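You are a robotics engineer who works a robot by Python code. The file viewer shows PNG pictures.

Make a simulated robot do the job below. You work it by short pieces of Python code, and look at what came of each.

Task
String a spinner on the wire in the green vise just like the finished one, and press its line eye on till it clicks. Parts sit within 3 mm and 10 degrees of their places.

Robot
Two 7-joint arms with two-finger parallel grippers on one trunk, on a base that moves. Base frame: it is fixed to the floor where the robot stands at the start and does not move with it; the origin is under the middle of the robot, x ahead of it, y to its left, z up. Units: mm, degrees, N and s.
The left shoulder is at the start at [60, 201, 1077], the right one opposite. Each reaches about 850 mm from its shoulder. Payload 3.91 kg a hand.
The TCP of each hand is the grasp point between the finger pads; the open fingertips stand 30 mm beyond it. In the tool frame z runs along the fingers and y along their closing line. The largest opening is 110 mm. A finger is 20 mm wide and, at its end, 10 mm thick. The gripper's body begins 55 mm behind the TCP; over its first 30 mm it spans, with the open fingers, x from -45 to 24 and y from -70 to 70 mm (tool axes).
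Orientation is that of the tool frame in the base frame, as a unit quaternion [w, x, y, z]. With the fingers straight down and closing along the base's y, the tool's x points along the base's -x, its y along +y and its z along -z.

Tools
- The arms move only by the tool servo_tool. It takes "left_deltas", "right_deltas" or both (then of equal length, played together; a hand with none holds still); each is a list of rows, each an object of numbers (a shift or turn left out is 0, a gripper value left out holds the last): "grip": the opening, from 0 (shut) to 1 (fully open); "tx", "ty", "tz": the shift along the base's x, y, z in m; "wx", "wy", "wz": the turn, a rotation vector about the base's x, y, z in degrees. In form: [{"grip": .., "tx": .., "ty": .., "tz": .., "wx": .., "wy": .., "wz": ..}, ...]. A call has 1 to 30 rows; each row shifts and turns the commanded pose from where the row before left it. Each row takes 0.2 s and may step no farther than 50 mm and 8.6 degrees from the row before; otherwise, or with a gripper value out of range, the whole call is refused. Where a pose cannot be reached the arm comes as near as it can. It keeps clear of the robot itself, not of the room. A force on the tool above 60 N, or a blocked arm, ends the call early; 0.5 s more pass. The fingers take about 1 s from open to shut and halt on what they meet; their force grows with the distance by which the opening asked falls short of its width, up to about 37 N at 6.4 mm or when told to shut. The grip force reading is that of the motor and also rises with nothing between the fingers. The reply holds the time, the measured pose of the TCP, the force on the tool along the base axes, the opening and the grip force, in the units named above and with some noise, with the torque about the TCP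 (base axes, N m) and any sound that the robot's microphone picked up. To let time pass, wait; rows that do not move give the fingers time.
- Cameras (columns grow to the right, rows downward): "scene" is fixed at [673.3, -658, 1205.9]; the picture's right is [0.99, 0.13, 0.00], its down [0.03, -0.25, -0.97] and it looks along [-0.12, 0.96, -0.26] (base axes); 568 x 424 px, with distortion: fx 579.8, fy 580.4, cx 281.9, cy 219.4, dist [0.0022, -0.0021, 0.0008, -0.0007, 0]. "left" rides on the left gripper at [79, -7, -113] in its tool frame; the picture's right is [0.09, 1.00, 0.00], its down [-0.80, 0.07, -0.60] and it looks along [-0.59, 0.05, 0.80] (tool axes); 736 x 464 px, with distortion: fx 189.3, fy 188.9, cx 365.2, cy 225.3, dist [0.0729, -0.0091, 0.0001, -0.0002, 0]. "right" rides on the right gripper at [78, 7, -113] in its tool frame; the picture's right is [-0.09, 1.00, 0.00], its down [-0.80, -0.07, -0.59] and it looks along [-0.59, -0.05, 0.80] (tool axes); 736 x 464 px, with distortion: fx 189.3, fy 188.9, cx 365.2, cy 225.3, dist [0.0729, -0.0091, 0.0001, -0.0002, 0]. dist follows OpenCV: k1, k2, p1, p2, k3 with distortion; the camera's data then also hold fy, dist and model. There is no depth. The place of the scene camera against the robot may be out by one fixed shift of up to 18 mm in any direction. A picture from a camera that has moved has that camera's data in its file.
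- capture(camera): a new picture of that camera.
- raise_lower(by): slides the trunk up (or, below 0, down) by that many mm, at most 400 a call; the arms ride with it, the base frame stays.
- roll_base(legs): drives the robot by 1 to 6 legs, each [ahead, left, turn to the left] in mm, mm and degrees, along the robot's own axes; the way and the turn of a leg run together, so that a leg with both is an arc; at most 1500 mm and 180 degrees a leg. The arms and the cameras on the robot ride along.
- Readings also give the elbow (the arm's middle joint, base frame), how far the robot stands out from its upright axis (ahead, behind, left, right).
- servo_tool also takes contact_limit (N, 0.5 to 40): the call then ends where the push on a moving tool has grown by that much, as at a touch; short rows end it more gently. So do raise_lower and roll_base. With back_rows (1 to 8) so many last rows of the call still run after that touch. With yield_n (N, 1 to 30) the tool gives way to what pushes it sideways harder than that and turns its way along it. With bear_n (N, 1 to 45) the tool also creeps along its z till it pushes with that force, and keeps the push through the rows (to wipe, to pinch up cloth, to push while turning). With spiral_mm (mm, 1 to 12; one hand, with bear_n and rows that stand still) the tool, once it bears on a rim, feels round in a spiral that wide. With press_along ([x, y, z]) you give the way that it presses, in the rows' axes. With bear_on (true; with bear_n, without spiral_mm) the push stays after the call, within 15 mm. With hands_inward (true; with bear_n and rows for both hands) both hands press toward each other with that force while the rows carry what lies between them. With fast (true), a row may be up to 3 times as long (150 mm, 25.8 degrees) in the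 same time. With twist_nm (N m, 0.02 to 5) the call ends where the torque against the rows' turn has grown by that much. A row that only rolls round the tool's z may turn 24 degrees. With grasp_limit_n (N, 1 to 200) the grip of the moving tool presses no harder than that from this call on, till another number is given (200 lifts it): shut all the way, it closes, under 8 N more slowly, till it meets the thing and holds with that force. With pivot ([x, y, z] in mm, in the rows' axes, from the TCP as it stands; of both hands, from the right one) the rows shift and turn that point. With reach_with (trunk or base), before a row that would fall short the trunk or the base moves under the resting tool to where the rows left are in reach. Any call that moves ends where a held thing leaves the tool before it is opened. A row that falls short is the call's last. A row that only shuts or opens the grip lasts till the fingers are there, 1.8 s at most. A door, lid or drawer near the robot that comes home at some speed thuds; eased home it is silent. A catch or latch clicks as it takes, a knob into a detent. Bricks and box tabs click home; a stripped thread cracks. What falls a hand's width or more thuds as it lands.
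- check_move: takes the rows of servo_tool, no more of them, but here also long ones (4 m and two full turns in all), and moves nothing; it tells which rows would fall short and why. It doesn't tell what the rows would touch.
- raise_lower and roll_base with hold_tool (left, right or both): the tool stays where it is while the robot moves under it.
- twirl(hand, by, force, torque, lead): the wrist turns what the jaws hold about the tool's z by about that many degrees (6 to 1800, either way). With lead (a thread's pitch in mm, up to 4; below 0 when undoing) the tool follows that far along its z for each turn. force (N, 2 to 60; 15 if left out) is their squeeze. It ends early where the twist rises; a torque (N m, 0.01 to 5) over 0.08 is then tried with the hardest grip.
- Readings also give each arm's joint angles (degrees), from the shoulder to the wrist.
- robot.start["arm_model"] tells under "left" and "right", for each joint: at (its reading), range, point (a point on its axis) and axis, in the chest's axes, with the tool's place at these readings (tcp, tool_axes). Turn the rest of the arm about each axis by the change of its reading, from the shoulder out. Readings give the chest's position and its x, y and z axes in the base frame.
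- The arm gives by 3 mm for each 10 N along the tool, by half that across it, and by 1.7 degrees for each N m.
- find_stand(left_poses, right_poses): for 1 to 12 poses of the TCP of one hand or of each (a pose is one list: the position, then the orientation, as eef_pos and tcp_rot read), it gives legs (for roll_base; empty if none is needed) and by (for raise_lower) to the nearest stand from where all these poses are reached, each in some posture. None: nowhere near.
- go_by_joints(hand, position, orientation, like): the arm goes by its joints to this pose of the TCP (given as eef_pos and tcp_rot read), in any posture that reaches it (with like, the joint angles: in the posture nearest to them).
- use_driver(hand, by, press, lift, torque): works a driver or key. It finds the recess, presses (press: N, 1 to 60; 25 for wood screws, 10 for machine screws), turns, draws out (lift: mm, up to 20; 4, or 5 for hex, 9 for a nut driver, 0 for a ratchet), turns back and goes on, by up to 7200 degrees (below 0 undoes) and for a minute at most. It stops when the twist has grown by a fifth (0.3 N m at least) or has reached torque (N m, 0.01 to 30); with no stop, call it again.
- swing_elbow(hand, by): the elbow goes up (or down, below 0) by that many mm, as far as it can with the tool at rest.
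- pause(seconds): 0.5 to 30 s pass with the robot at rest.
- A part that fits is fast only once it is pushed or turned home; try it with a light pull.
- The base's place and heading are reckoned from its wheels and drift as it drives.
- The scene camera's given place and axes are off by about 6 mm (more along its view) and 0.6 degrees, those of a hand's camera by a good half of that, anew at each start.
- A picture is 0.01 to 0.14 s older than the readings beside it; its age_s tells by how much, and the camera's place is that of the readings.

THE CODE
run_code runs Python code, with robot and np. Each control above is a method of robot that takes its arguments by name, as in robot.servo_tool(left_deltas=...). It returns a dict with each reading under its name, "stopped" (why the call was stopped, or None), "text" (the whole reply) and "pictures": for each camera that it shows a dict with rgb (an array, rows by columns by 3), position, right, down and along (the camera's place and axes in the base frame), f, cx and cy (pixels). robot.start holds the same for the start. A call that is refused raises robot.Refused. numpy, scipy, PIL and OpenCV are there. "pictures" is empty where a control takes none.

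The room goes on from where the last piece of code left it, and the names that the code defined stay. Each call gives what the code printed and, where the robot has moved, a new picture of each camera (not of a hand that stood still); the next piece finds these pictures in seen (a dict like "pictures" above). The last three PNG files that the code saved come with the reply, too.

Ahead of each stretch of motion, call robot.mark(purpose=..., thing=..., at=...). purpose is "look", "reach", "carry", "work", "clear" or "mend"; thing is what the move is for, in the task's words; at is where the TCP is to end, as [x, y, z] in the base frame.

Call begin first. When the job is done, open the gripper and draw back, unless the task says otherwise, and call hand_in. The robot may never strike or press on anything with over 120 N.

Request:
begin()

```text
The code runs in /workdir/runs/start0.
time_s: 0.0
left_eef_pos: [359.0, 264.5, 1100.4]
left_tcp_rot: [0.0, 0.001, 1.0, 0.0]
left_ft_force: [-0.7, 0.0, 0.3]
left_moment: [0.01, 0.02, 0.01]
left_finger_gap: 109.9
left_gripper_force: 0.1
left_joint angles: [-1.2, 0.6, 2.6, 108.4, -20.9, 73.4, 10.3]
left_elbow: [64.1, 318.4, 1391.2]
right_eef_pos: [377.7, 0.8, 1200.7]
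right_tcp_rot: [0.0, 0.0, 1.0, 0.001]
right_ft_force: [0.4, -0.5, 0.1]
right_moment: [0.0, -0.01, 0.02]
right_finger_gap: 109.8
right_gripper_force: 0.2
right_joint angles: [-63.8, 25.2, -29.2, 79.9, -4.2, 89.6, 36.1]
right_elbow: [123.0, -187.2, 1408.4]
trunk travel left (down, up): [-521.0, 69.0]
robot x, y, heading: [-0.2, -1.3, 0.1]
stands out: [429.0, 287.0, 384.0, 294.0]
chest position: [1.6, -0.1, 1076.5]
chest axes: [[1.0, 0.0, -0.0012], [0.0, 1.0, -0.0007], [0.0012, 0.0007, 1.0]]
at 0 s; pictures: scene, right, left
```

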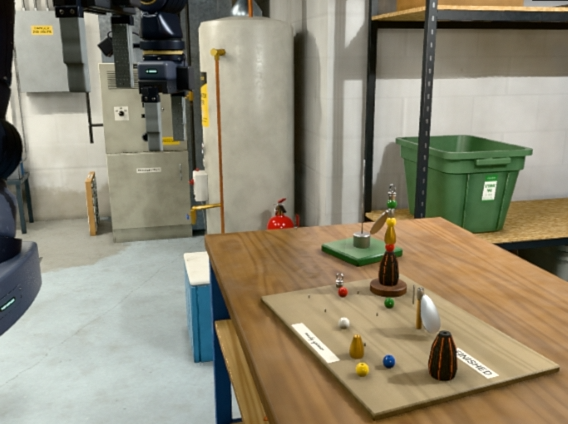

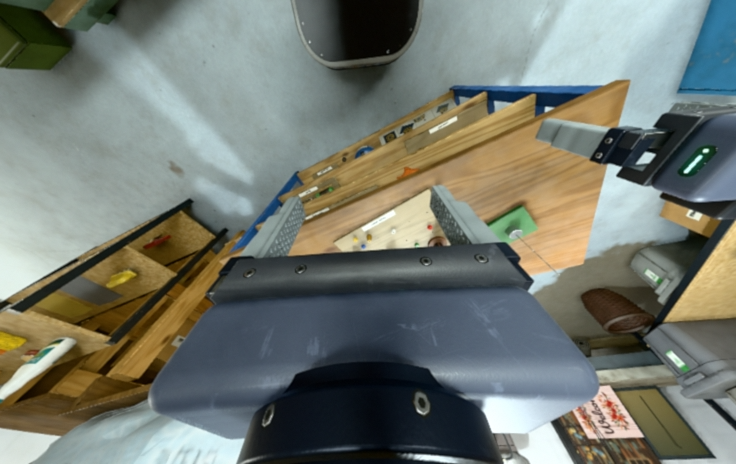

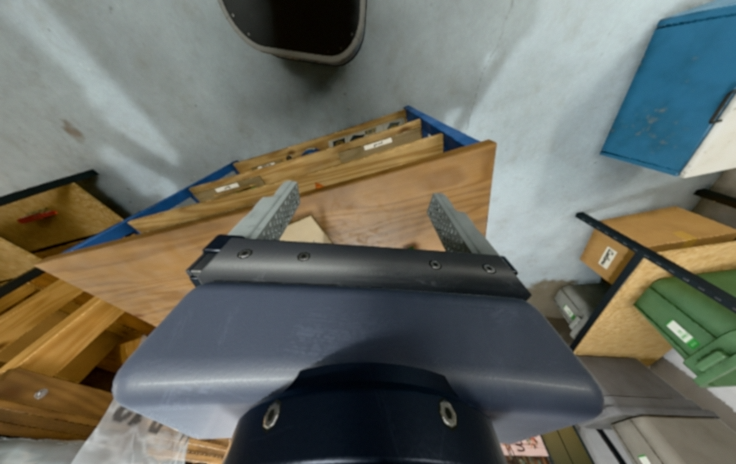

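```python
from PIL import Image
import cv2, json
P=robot.start['pictures']
for k,v in P.items():
    print(k,{a:b for a,b in v.items() if a!='rgb'})
print(robot.start.keys())
print(robot.start['arm_model'])
def crop(img,box,s,name):
    im=Image.fromarray(img).crop(box)
    im=im.resize((im.width*s,im.height*s),Image.BICUBIC); im.save(name)
crop(P['scene']['rgb'],(280,140,520,424),4,'a.png')
crop(P['scene']['rgb'],(320,150,440,310),8,'b.png')
crop(P['right']['rgb'],(320,170,560,290),5,'c.png')
```

```text
scene {'position': array([ 673.3, -658. , 1205.9]), 'right': array([0.9918, 0.1281, 0.    ]), 'down': array([ 0.0329, -0.2545, -0.9665]), 'along': array([-0.1238,  0.9586, -0.2566]), 'f': 579.8, 'cx': 281.9, 'cy': 219.4, 'fy': 580.4, 'dist': array([ 0.0022, -0.0021,  0.0008, -0.0007,  0.    ]), 'model': 'radial', 'age_s': 0.107}
right {'position': array([ 298.1,    7.2, 1313.8]), 'right': array([8.660e-02, 9.963e-01, 7.000e-04]), 'down': array([ 0.8022, -0.0702,  0.5928]), 'along': array([ 0.5907, -0.0509, -0.8053]), 'f': 189.3, 'cx': 365.2, 'cy': 225.3, 'fy': 188.9, 'dist': array([ 0.0729, -0.0091,  0.0001, -0.0002,  0.    ]), 'model': 'radial', 'age_s': 0.11}
left {'position': array([ 279.4,  258.3, 1213.4]), 'right': array([-8.820e-02,  9.961e-01, -1.000e-04]), 'down': array([0.8015, 0.0711, 0.5938]), 'along': array([ 0.5914,  0.0522, -0.8046]), 'f': 189.3, 'cx': 365.2, 'cy': 225.3, 'fy': 188.9, 'dist': array([ 0.0729, -0.0091,  0.0001, -0.0002,  0.    ]), 'model': 'radial', 'age_s': 0.108}
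dict_keys(['stopped', 'text', 'time_s', 'left_eef_pos', 'left_tcp_rot', 'left_ft_force', 'left_moment', 'left_finger_gap', 'left_gripper_force', 'left_joint angles', 'left_elbow', 'right_eef_pos', 'right_tcp_rot', 'right_ft_force', 'right_moment', 'right_finger_gap', 'right_gripper_force', 'right_joint angles', 'right_elbow', 'trunk travel left (down, up)', 'robot x, y, heading', 'stands out', 'chest position', 'chest axes', 'pictures', 'arm_model'])
{'left': {'at': [-1.24, 0.6, 2.63, 108.45, -20.94, 73.44, 10.33], 'range': [[-129.0, 129.0], [-84.0, 118.0], [-147.0, 147.0], [2.0, 152.0], [-164.0, 164.0], [-115.0, 115.0], [-172.0, 172.0]], 'point': [[58.9, 145.6, -150.8], [58.7, 200.7, 0.4], [59.7, 235.4, 95.7], [61.9, 316.3, 318.0], [156.1, 299.1, 289.7], [356.2, 262.7, 229.5], [356.3, 262.8, 159.5]], 'axis': [[-0.0011, 0.3423, 0.9396], [0.022, 0.9394, -0.3422], [-0.0094, -0.342, -0.9397], [0.0678, 0.9373, -0.3419], [-0.9434, 0.1717, 0.2837], [0.1793, 0.9838, 0.0009], [-0.0014, -0.0006, 1.0]], 'slides': [False, False, False, False, False, False, False], 'tcp': [356.5, 262.8, 24.5], 'tool_axes': [[-1.0, 0.0, -0.0014], [0.0, 1.0, 0.0006], [0.0014, 0.0006, -1.0]]}, 'right': {'at': [-63.78, 25.2, -29.17, 79.94, -4.19, 89.61, 36.14], 'range': [[-129.0, 129.0], [-84.0, 118.0], [-147.0, 147.0], [2.0, 152.0], [-164.0, 164.0], [-115.0, 115.0], [-172.0, 172.0]], 'point': [[58.9, -146.9, -151.0], [58.7, -202.1, 0.2], [77.7, -197.3, 99.7], [121.9, -185.9, 331.8], [202.5, -127.0, 331.3], [373.7, -1.7, 330.4], [373.9, -1.7, 260.4]], 'axis': [[0.0011, 0.3435, -0.9392], [-0.8973, 0.415, 0.1507], [0.187, 0.0479, 0.9812], [-0.5885, 0.8052, 0.0728], [0.8071, 0.5904, -0.0046], [-0.5904, 0.8071, -0.0003], [0.0019, 0.001, -1.0]], 'slides': [False, False, False, False, False, False, False], 'tcp':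 [374.1, -1.5, 125.4], 'tool_axes': [[-1.0, -0.0007, -0.0019], [-0.0007, 1.0, 0.001], [0.0019, 0.001, -1.0]]}}
at 0 s; pictures: a.png, b.png, c.png
```

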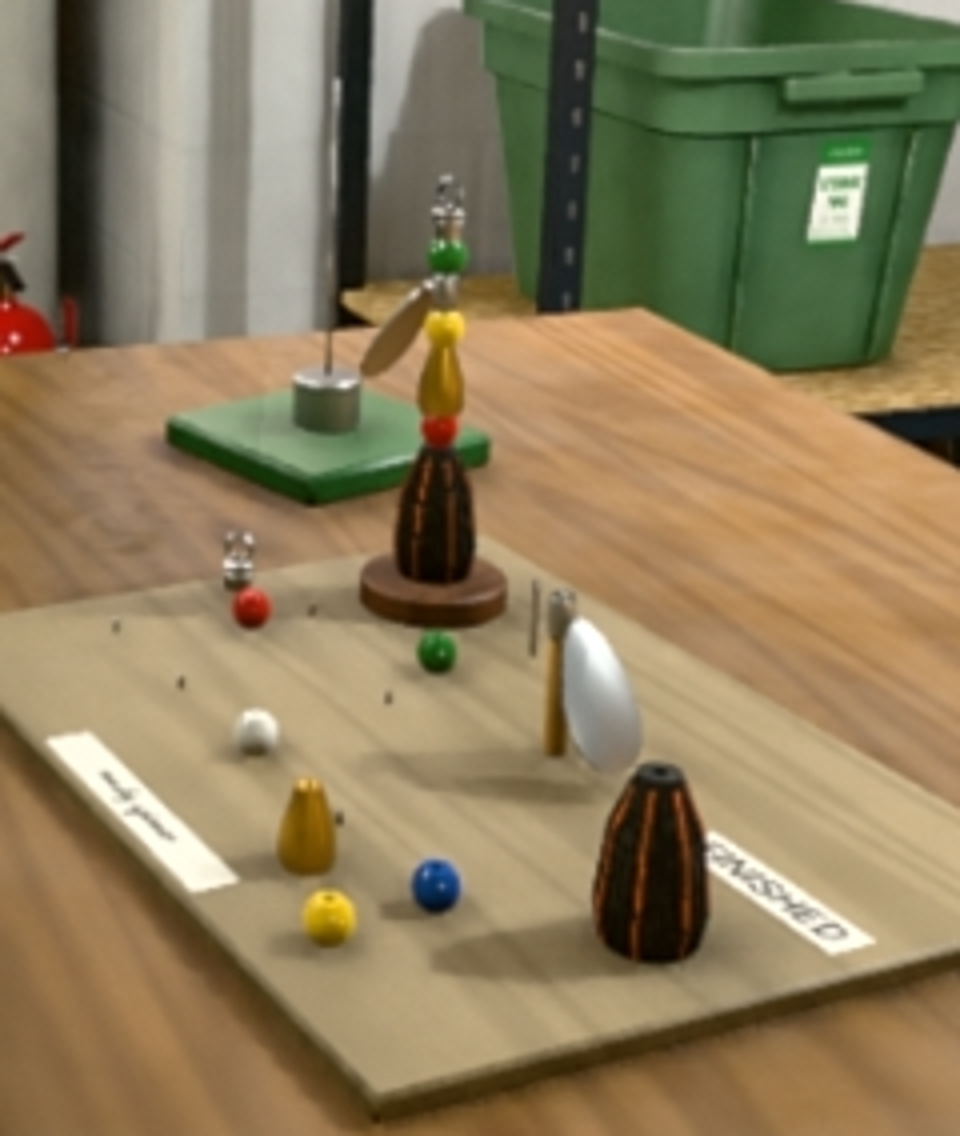

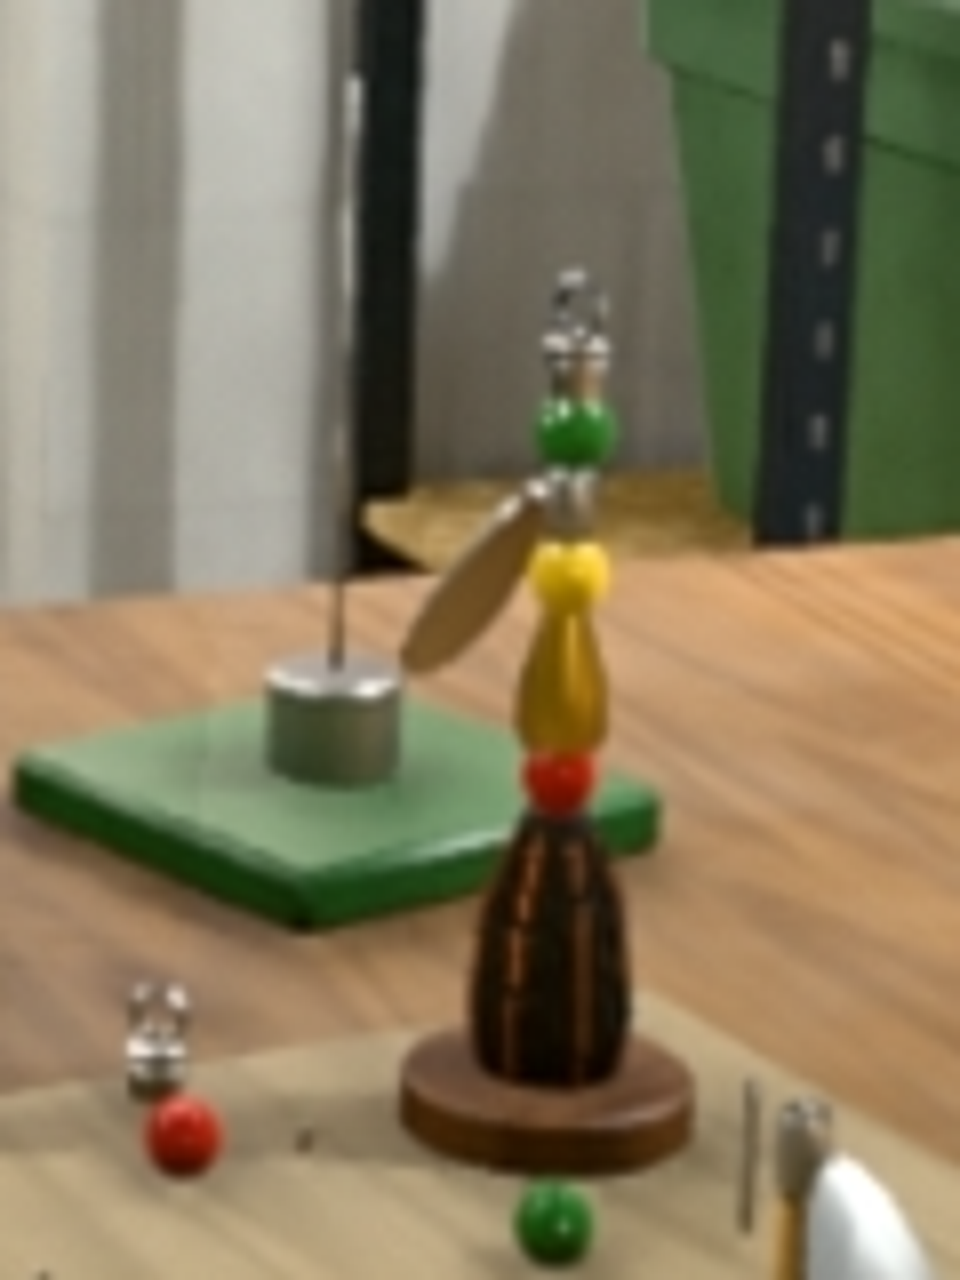

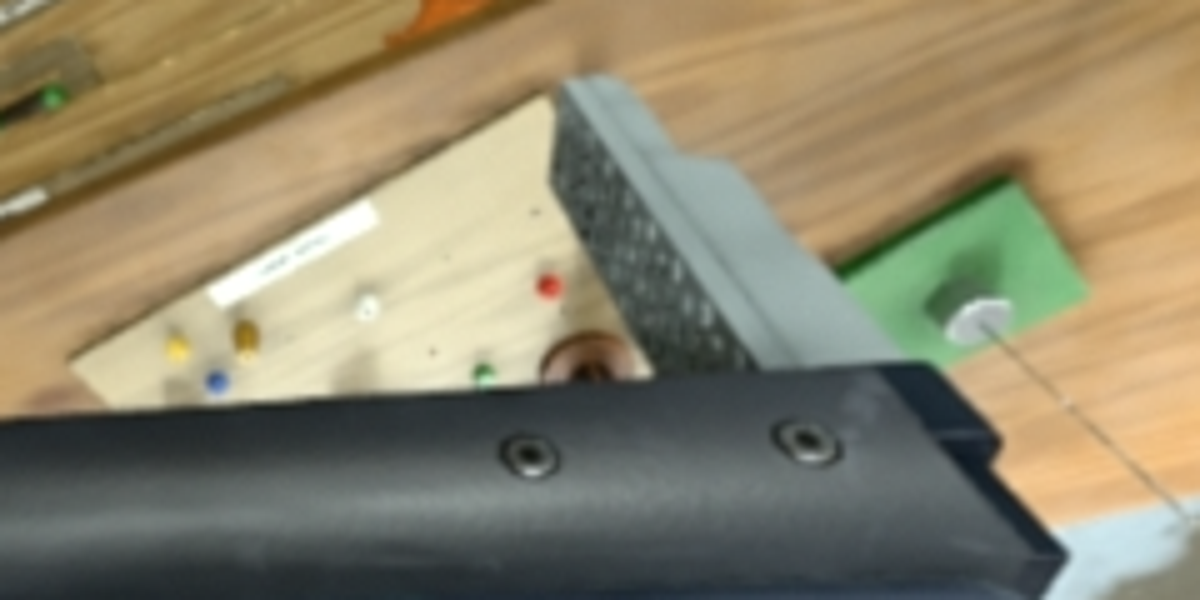

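```python
def KD(p):
    K=np.array([[p['f'],0,p['cx']],[0,p['fy'],p['cy']],[0,0,1.]]); return K,np.array(p['dist'],float)
def Rc(p): return np.array([p['right'],p['down'],p['along']],float)
def ray(p,u,v):
    K,D=KD(p)
    xy=cv2.undistortPointsIter(np.array([[[u,v]]],float),K,D,None,None,(3,100,1e-9))[0,0]
    d=Rc(p).T@np.array([xy[0],xy[1],1.]); return np.array(p['position'],float),d/np.linalg.norm(d)
def proj(p,X):
    K,D=KD(p); X=np.atleast_2d(np.array(X,float))
    Xc=(X-p['position'])@Rc(p).T
    return cv2.projectPoints(Xc,np.zeros(3),np.zeros(3),K,D)[0][:,0].squeeze()
def tri(obs):
    A=np.zeros((3,3));b=np.zeros(3);rs=[]
    for p,u,v in obs:
        o,d=ray(p,u,v);M=np.eye(3)-np.outer(d,d);A+=M;b+=M@o;rs.append((o,M))
    X=np.linalg.solve(A,b); return X,[np.linalg.norm(M@(X-o)) for o,M in rs]
def onz(p,u,v,z):
    o,d=ray(p,u,v); return o+d*(z-o[2])/d[2]
def avg(cam,n=8):
    ims=[];ps=[]
    for i in range(n):
        r=robot.capture(camera=cam); p=r['pictures'][cam]; ims.append(p['rgb'].astype(float)); ps.append(p)
    q=dict(ps[-1]); q['rgbf']=np.mean(ims,0); q['rgb']=q['rgbf'].round().astype(np.uint8)
    for k in ['position','right','down','along']: q[k]=np.mean([p[k] for p in ps],0)
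    return q
np.set_printoptions(precision=2,suppress=True,linewidth=150)
r=robot.capture(camera='scene'); print(r['text'])
S0=avg('scene',16); R0=avg('right',16); L0=avg('left',4)
print(robot.capture(camera='right')['text'])
crop(S0['rgb'],(320,150,440,310),8,'a.png')
crop(S0['rgb'],(330,270,470,390),8,'b.png')
crop(R0['rgb'],(330,180,570,290),6,'c.png')
```

```text
taken
taken
at 0 s; pictures: a.png, b.png, c.png
```

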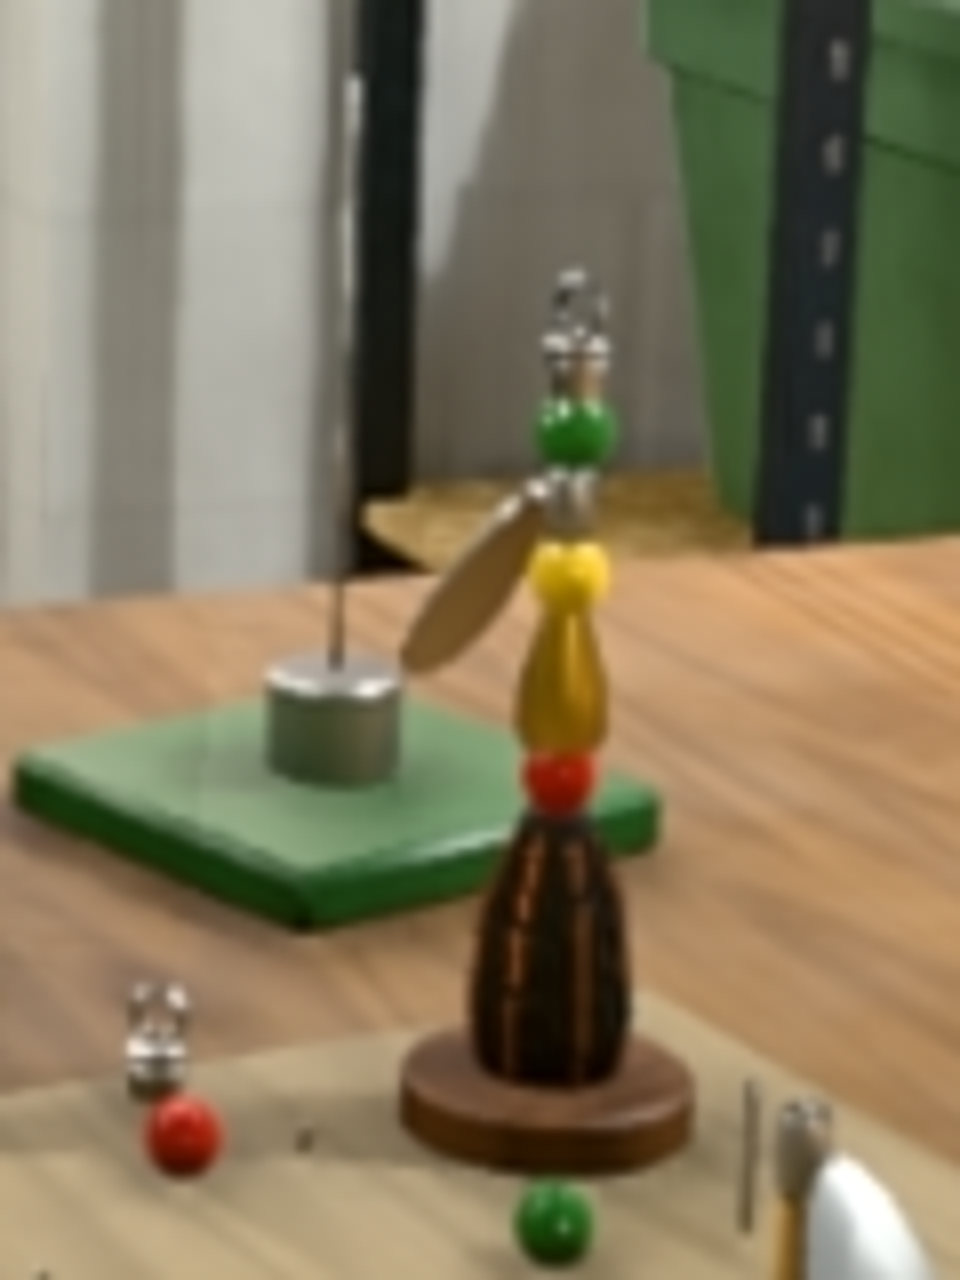

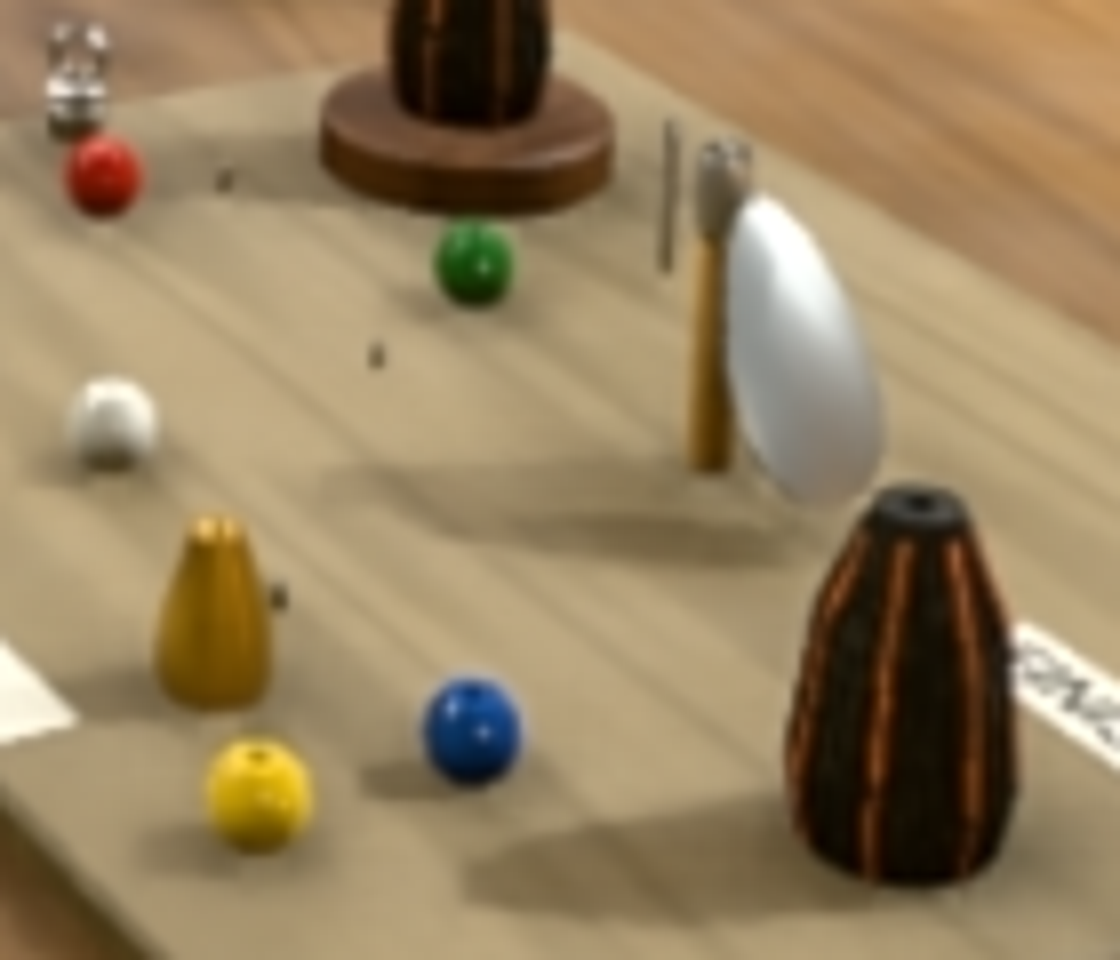

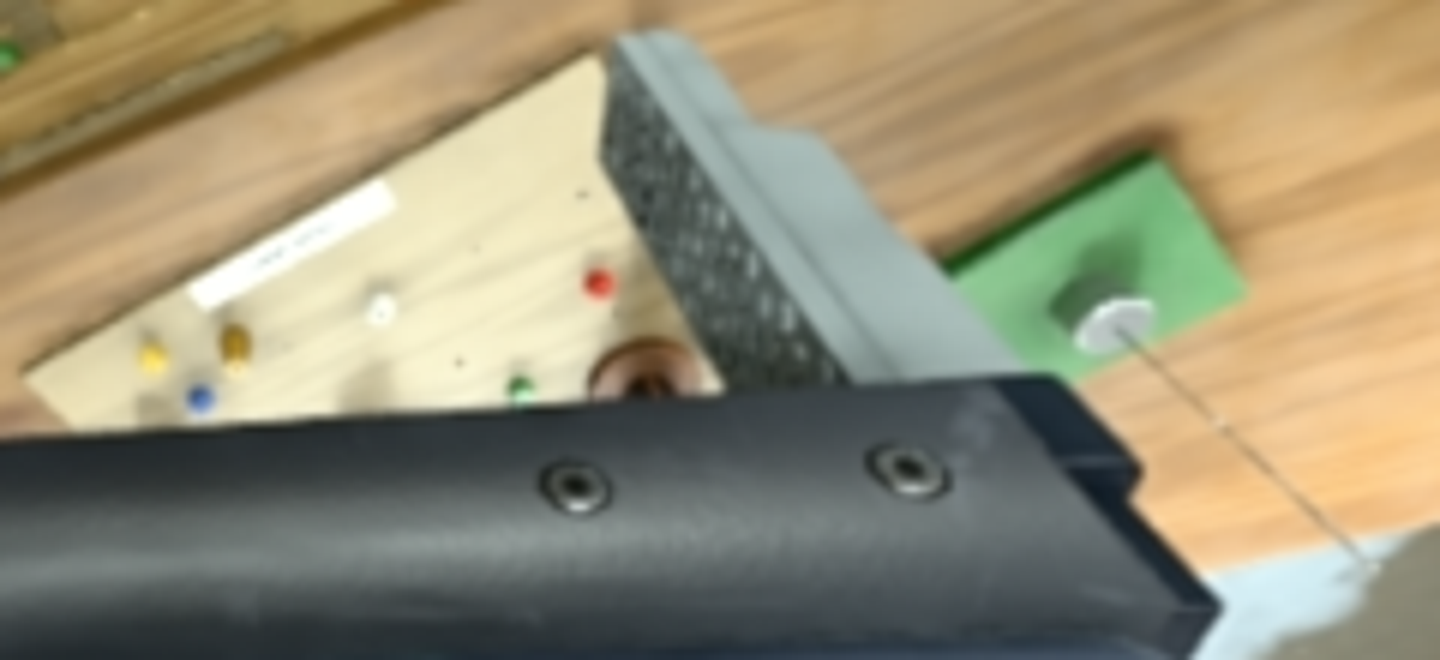

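```python
def uc(box,s,x,y): return (box[0]+x/s-0.5, box[1]+y/s-0.5)
a=lambda x,y:uc((320,150),8,x,y); b=lambda x,y:uc((330,270),8,x,y); c=lambda x,y:uc((330,180),6,x,y); d4=lambda x,y:uc((280,140),4,x,y)
pts={'red':(b(104,175),c(599,283)),'green':(b(474,263),c(520,389)),'white':(b(112,423),c(380,308)),'yellow':(b(260,795),c(153,358)),'blue':(b(472,731),c(200,398)),
'wirebase':(a(336,670),c(1117,325)),'wiretip':(a(355,75),c(1375,567)),'visecorner':(a(15,758),c(1155,153)),'bcorner':(d4(378,1100),c(22,375)),'bcorner2':((261,296),c(595,55)),'brasstop':(b(217,525),c(236,365))}
for k,(s,r) in pts.items():
    print(k,tri([(S0,*s),(R0,*r)]))
```

```text
red (array([653.96, 168.11, 869.67]), [np.float64(7.336921250871488), np.float64(7.336921250871633)])
green (array([721.85, 134.95, 869.1 ]), [np.float64(7.374880135378848), np.float64(7.374880135378922)])
white (array([659.12,  61.46, 869.23]), [np.float64(6.00921208822701), np.float64(6.009212088227075)])
yellow (array([683.31, -55.78, 867.32]), [np.float64(5.847505947579662), np.float64(5.847505947579702)])
blue (array([714.02, -34.14, 867.37]), [np.float64(6.294621361523349), np.float64(6.294621361523308)])
wirebase (array([681.8 , 396.31, 894.5 ]), [np.float64(9.261812171558775), np.float64(9.261812171558999)])
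wiretip (array([ 682.03,  396.9 , 1033.72]), [np.float64(9.70506927556601), np.float64(9.705069275566439)])
visecorner (array([605.68, 399.68, 868.94]), [np.float64(9.844543077098134), np.float64(9.84454307709817)])
bcorner (array([ 696.12, -128.44,  857.58]), [np.float64(4.999846847959266), np.float64(4.999846847959323)])
bcorner2 (array([531.84, 153.62, 863.63]), [np.float64(5.453726100619243), np.float64(5.453726100619447)])
brasstop (array([675.88, -12.11, 886.99]), [np.float64(6.622807975608481), np.float64(6.622807975608529)])
at 0 s; pictures: none, as the robot has not moved
```

```python
for uv in [(205,235),(270,423),(442,217),(567,283)]: print('S',uv,onz(S0,*uv,855))
for uv in [(495,141),(36,265),(487,235)]: print('L',uv,onz(L0,*uv,855))
for uv in [(629,80),(584,264),(305,222)]: print('R',uv,onz(R0,*uv,855))
for n,uv in dict(skirt=b(903,850),post=b(710,470),eye=b(75,135),fin=b(467,165),pin=b(665,270)).items(): print(n,onz(S0,*uv,861))
for uv in [(330,68),(360,68),(395,60),(420,20),(300,30)]: print('base',onz(R0,*uv,200),onz(R0,*uv,100))
crop(S0['rgb'],(0,0,240,170),5,'a.png')
crop(R0['rgb'],(500,60,736,260),5,'b.png')
crop(L0['rgb'],(0,0,736,464),2,'c.png')
```

```text
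S (205, 235) [357.35 502.88 855.  ]
S (270, 423) [ 595.18 -147.03  855.  ]
S (442, 217) [881.78 724.59 855.  ]
S (567, 283) [1029.42  304.45  855.  ]
L (495, 141) [343.6  487.65 855.  ]
L (36, 265) [ 732.87 -504.06  855.  ]
L (487, 235) [545.86 572.68 855.  ]
R (629, 80) [352.36 478.47 855.  ]
R (584, 264) [853.37 676.25 855.  ]
R (305, 222) [ 607.1  -197.62  855.  ]
skirt [779.81 -40.26 861.  ]
post [764.4  83.4 861. ]
eye [652.18 224.47 861.  ]
fin [729.98 218.24 861.  ]
pin [764.37 169.71 861.  ]
base [ 242.07 -142.84  200.  ] [ 237.04 -156.31  100.  ]
base [252.57 -11.05 200.  ] [248.48 -12.69 100.  ]
base [241.2  142.18 200.  ] [236.1 154.3 100. ]
base [138.82 236.98 200.  ] [124.52 257.61 100.  ]
base [ 124.43 -238.47  200.  ] [ 108.84 -260.53  100.  ]
at 0 s; pictures: a.png, b.png, c.png
```

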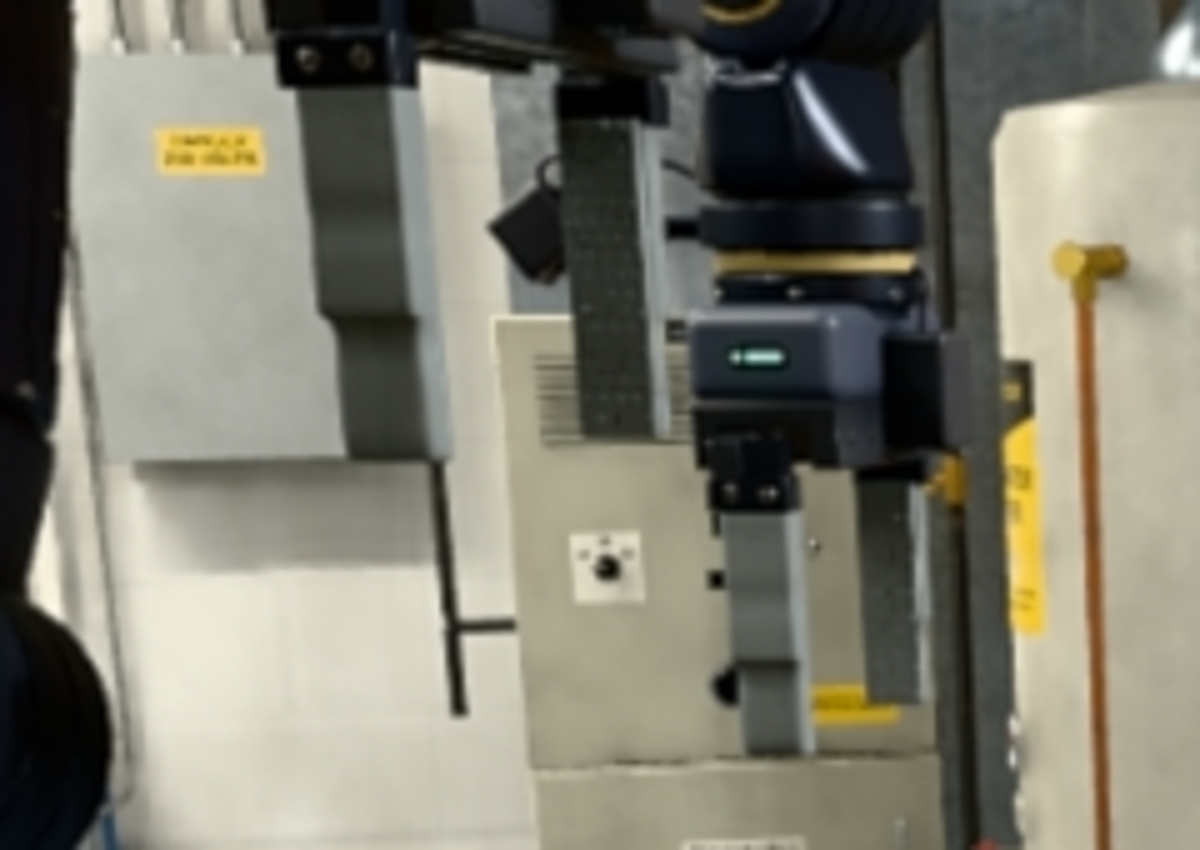

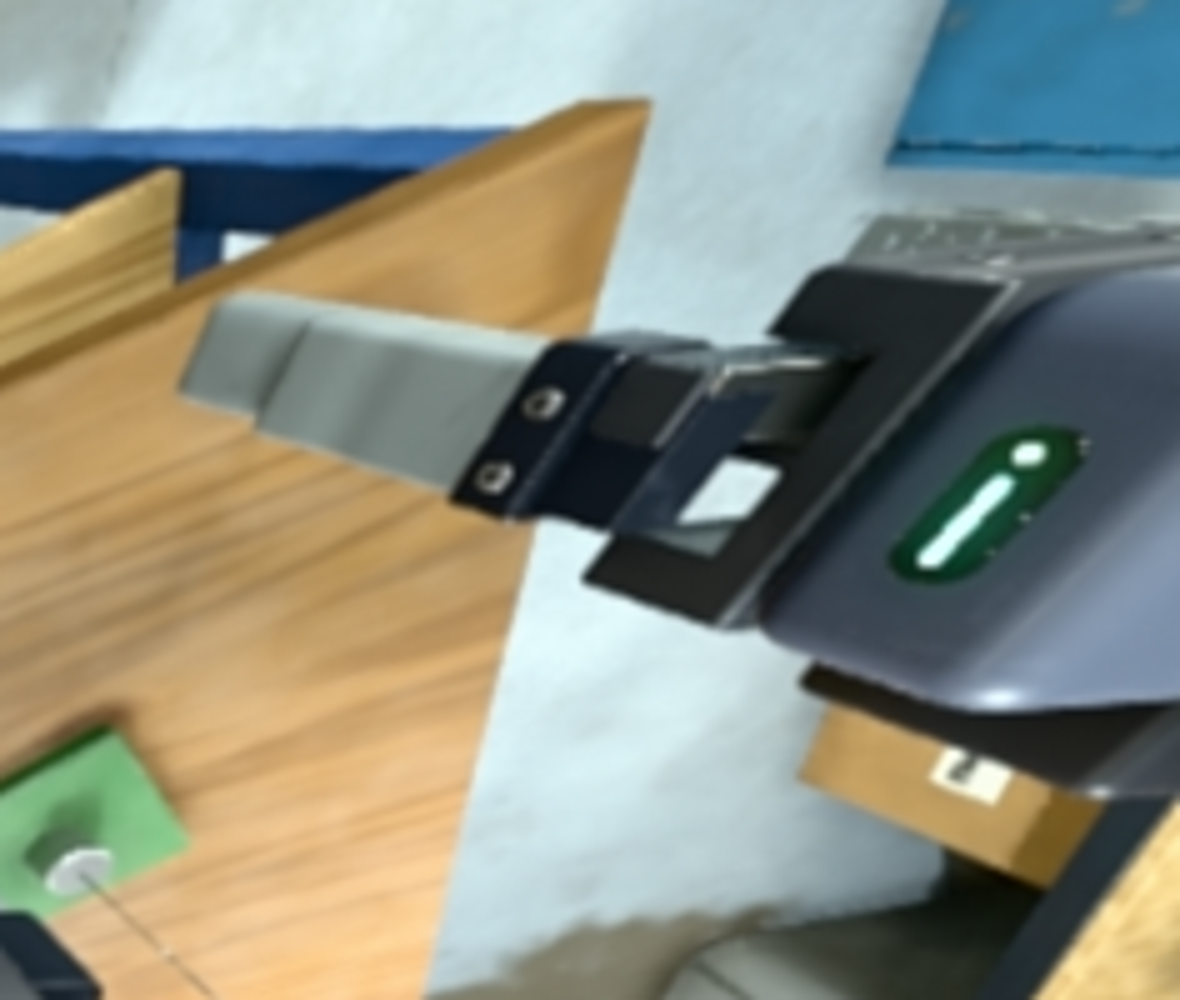

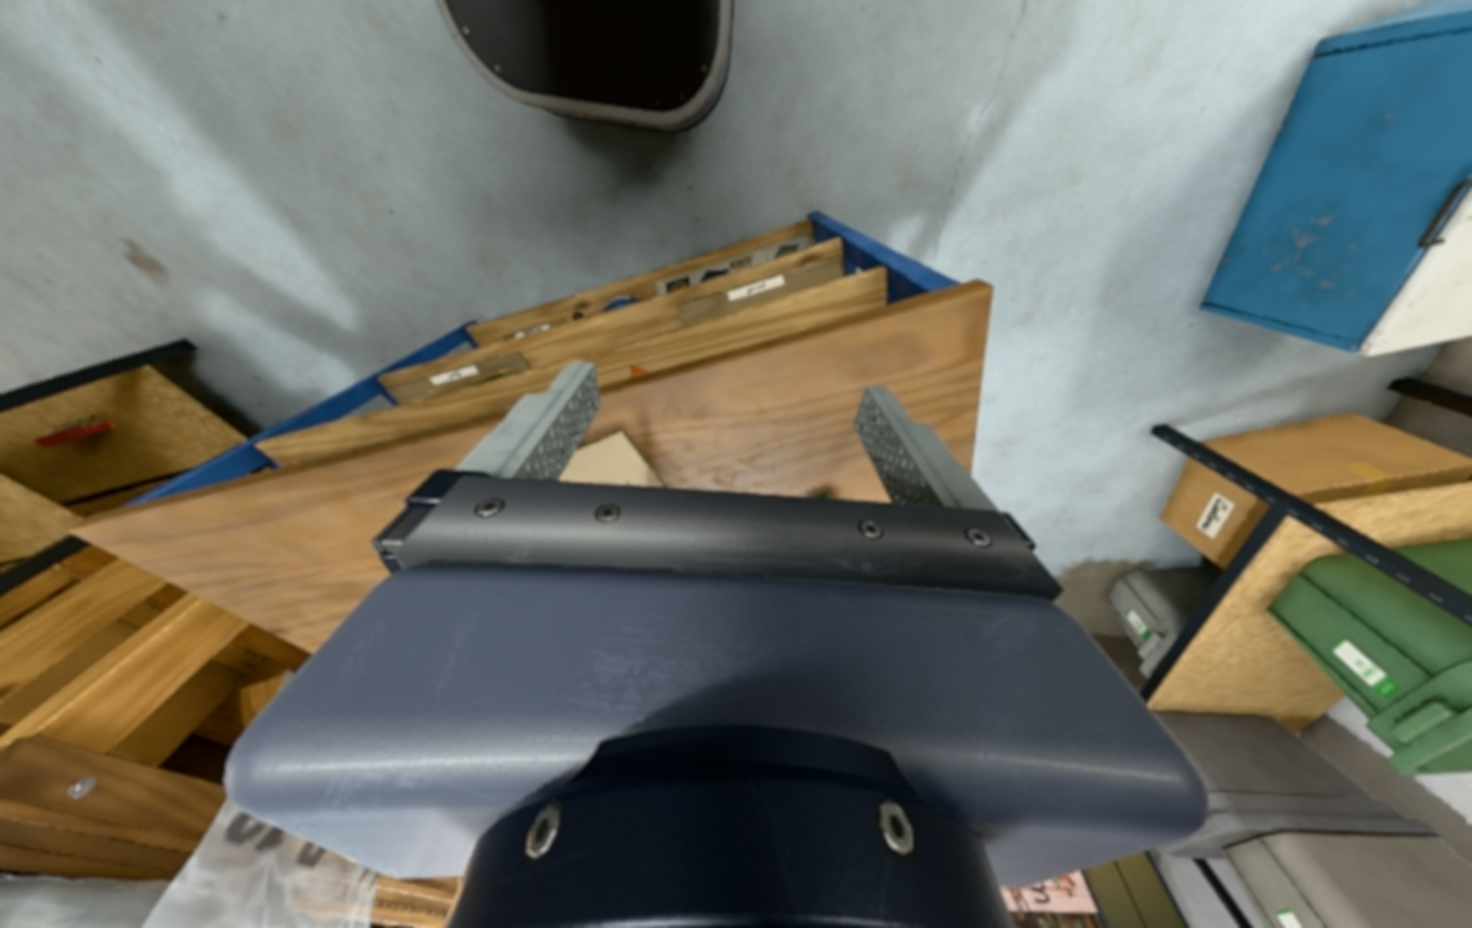

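```python
from scipy.spatial.transform import Rotation as Rot
th=np.radians(21.4); U=np.array([np.cos(th),np.sin(th),0]); V=np.array([-np.sin(th),np.cos(th),0]); Z=np.array([0,0,1.])
for uv in [(406,106),(235,161)]:
    X=onz(L0,*uv,0); print('foot',X,X@U,X@V)
for l,r in [((420,119),(486,92)),((442,134),(536,94))]:
    X,e=tri([(L0,*l),(R0,*r)]); print('shelf',X,X@U,e)
X=onz(L0,601,153,0); print('cab',X)
RD=np.diag([-1.,1,-1])
def Rz(a): return Rot.from_euler('z',a,degrees=True).as_matrix()
def Ry(a): return Rot.from_euler('y',a,degrees=True).as_matrix()
def ori(yaw,tilt=0): return Rz(yaw)@Ry(-tilt)@RD
def q_of(R): q=Rot.from_matrix(R).as_quat(); return [q[3],q[0],q[1],q[2]]
def R_of(q): return Rot.from_quat([q[1],q[2],q[3],q[0]]).as_matrix()
print(ori(0,40))
ps=[[682,397,1085]+q_of(ori(21)),[772,-48,895]+q_of(ori(21,40)),[683,-56,895]+q_of(ori(21)),[757,75,940]+q_of(ori(-60))]
print(robot.find_stand(right_poses=ps)['text'])
print(robot.find_stand(left_poses=ps)['text'])
```

```text
foot [363.35 483.83   0.  ] 514.84131269924 317.89284642266546
foot [ 749.06 -508.38    0.  ] 511.919091461869 -746.6388605694569
shelf [377.84 479.06 367.28] 526.591085049522 [np.float64(3.3942079125041182), np.float64(3.3942079125041245)]
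shelf [375.54 474.55 646.62] 522.8032631394558 [np.float64(2.613445226500743), np.float64(2.6134452265006534)]
cab [ 527.68 1658.53    0.  ]
[[-0.77  0.    0.64]
 [ 0.    1.    0.  ]
 [-0.64  0.   -0.77]]
legs: [[150.0, 150.0, 0.0], [0.0, 0.0, 60.0]]
by: 0.0
legs: [[150.0, 0.0, 0.0], [0.0, 0.0, -15.0]]
by: 0.0
at 0 s; pictures: scene
```

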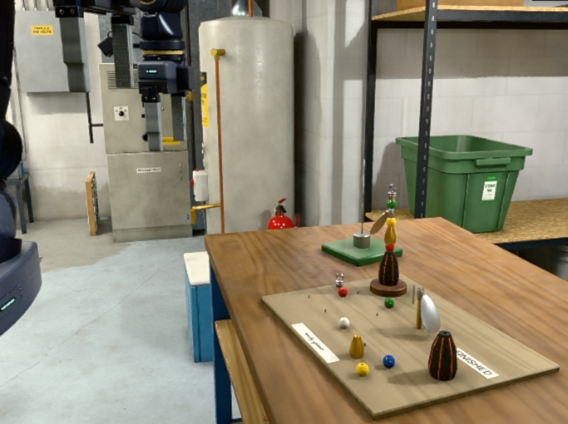

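```python
ST=dict(robot.start)
def upd(r):
    for k,v in r.items():
        if k!='pictures': ST[k]=v
    return r
robot.mark(purpose='reach',thing='skirt of the spinner',at=[772,-48,900])
r=upd(robot.roll_base(legs=[[162,174,21.4]])); print(r['text'])
S1=avg('scene',8); R1=avg('right',8); L1=avg('left',8)
crop(R1['rgb'],(0,0,736,464),2,'a.png')
```

```text
time_s: 2.1
left_eef_pos: [368.7, 570.9, 1099.1]
left_tcp_rot: [0.0, -0.179, 0.984, -0.002]
left_ft_force: [0.2, 0.3, 0.3]
left_moment: [-0.04, 0.0, 0.01]
left_finger_gap: 109.9
left_gripper_force: 0.1
left_joint angles: [-1.2, 0.6, 2.6, 108.4, -20.9, 73.5, 10.2]
left_elbow: [75.6, 516.5, 1393.3]
right_eef_pos: [479.6, 329.1, 1200.5]
right_tcp_rot: [0.0, -0.179, 0.984, -0.001]
right_ft_force: [-0.2, -0.3, -0.4]
right_moment: [0.0, 0.02, 0.03]
right_finger_gap: 109.8
right_gripper_force: 0.0
right_joint angles: [-63.8, 25.3, -29.2, 79.9, -4.2, 89.6, 36.1]
right_elbow: [308.1, 64.8, 1410.1]
trunk travel left (down, up): [-521.0, 69.0]
robot x, y, heading: [123.8, 194.2, 20.6]
stands out: [430.0, 287.0, 384.0, 294.0]
chest position: [126.2, 197.9, 1075.9]
chest axes: [[0.9363, 0.3512, -0.0014], [-0.3512, 0.9363, -0.001], [0.0009, 0.0014, 1.0]]
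at 2 s; pictures: scene, right, left, a.png
```

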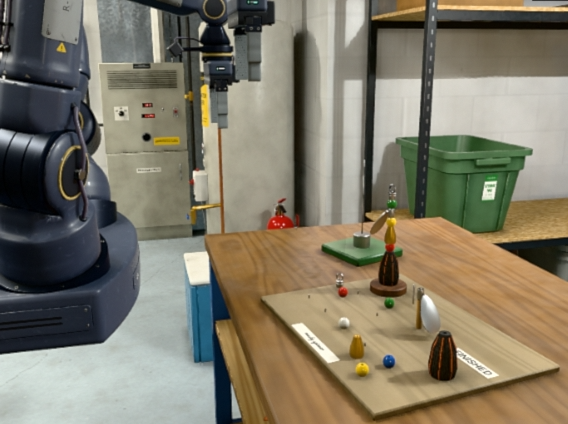

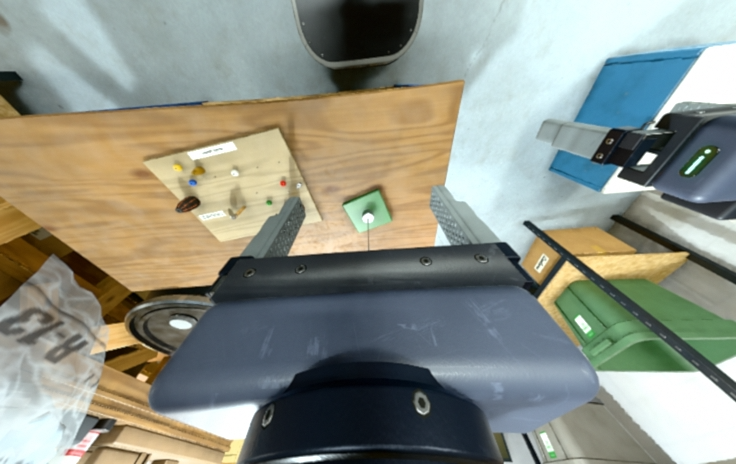

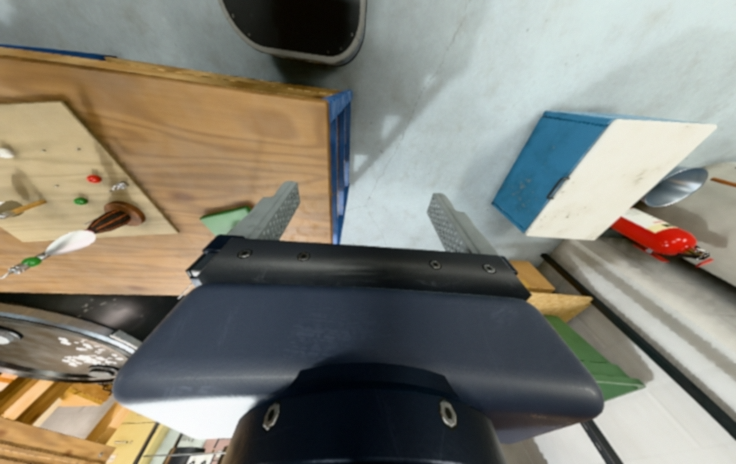

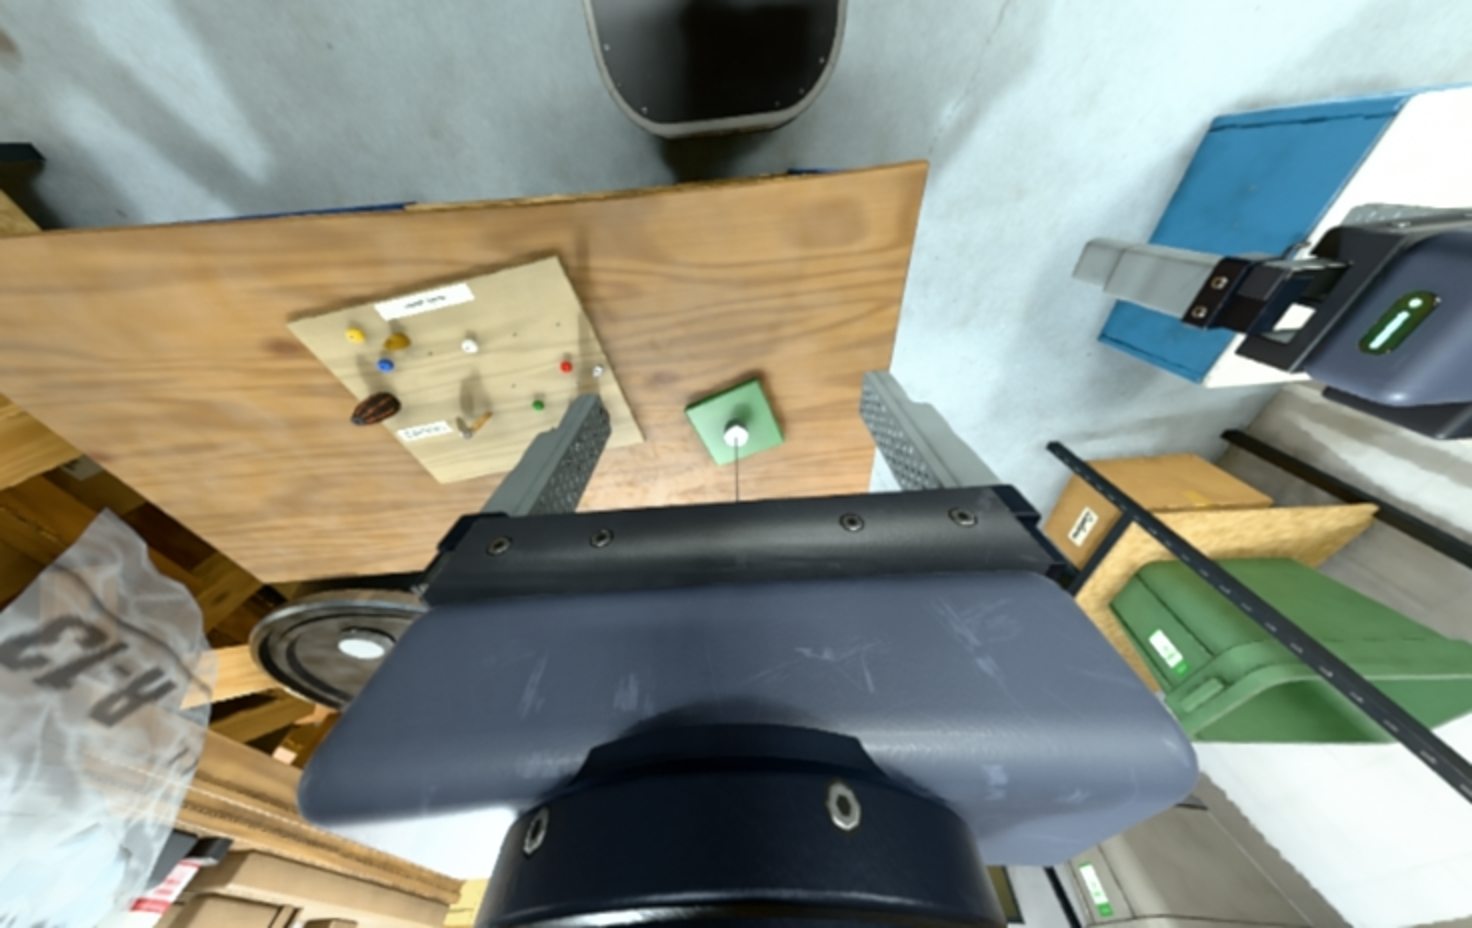

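```python
crop(R1['rgb'],(135,115,405,260),5,'a.png')
crop(L1['rgb'],(0,90,260,290),5,'b.png')
crop(S1['rgb'],(180,0,300,140),8,'c.png')
```

```text
at 2 s; pictures: a.png, b.png, c.png
```

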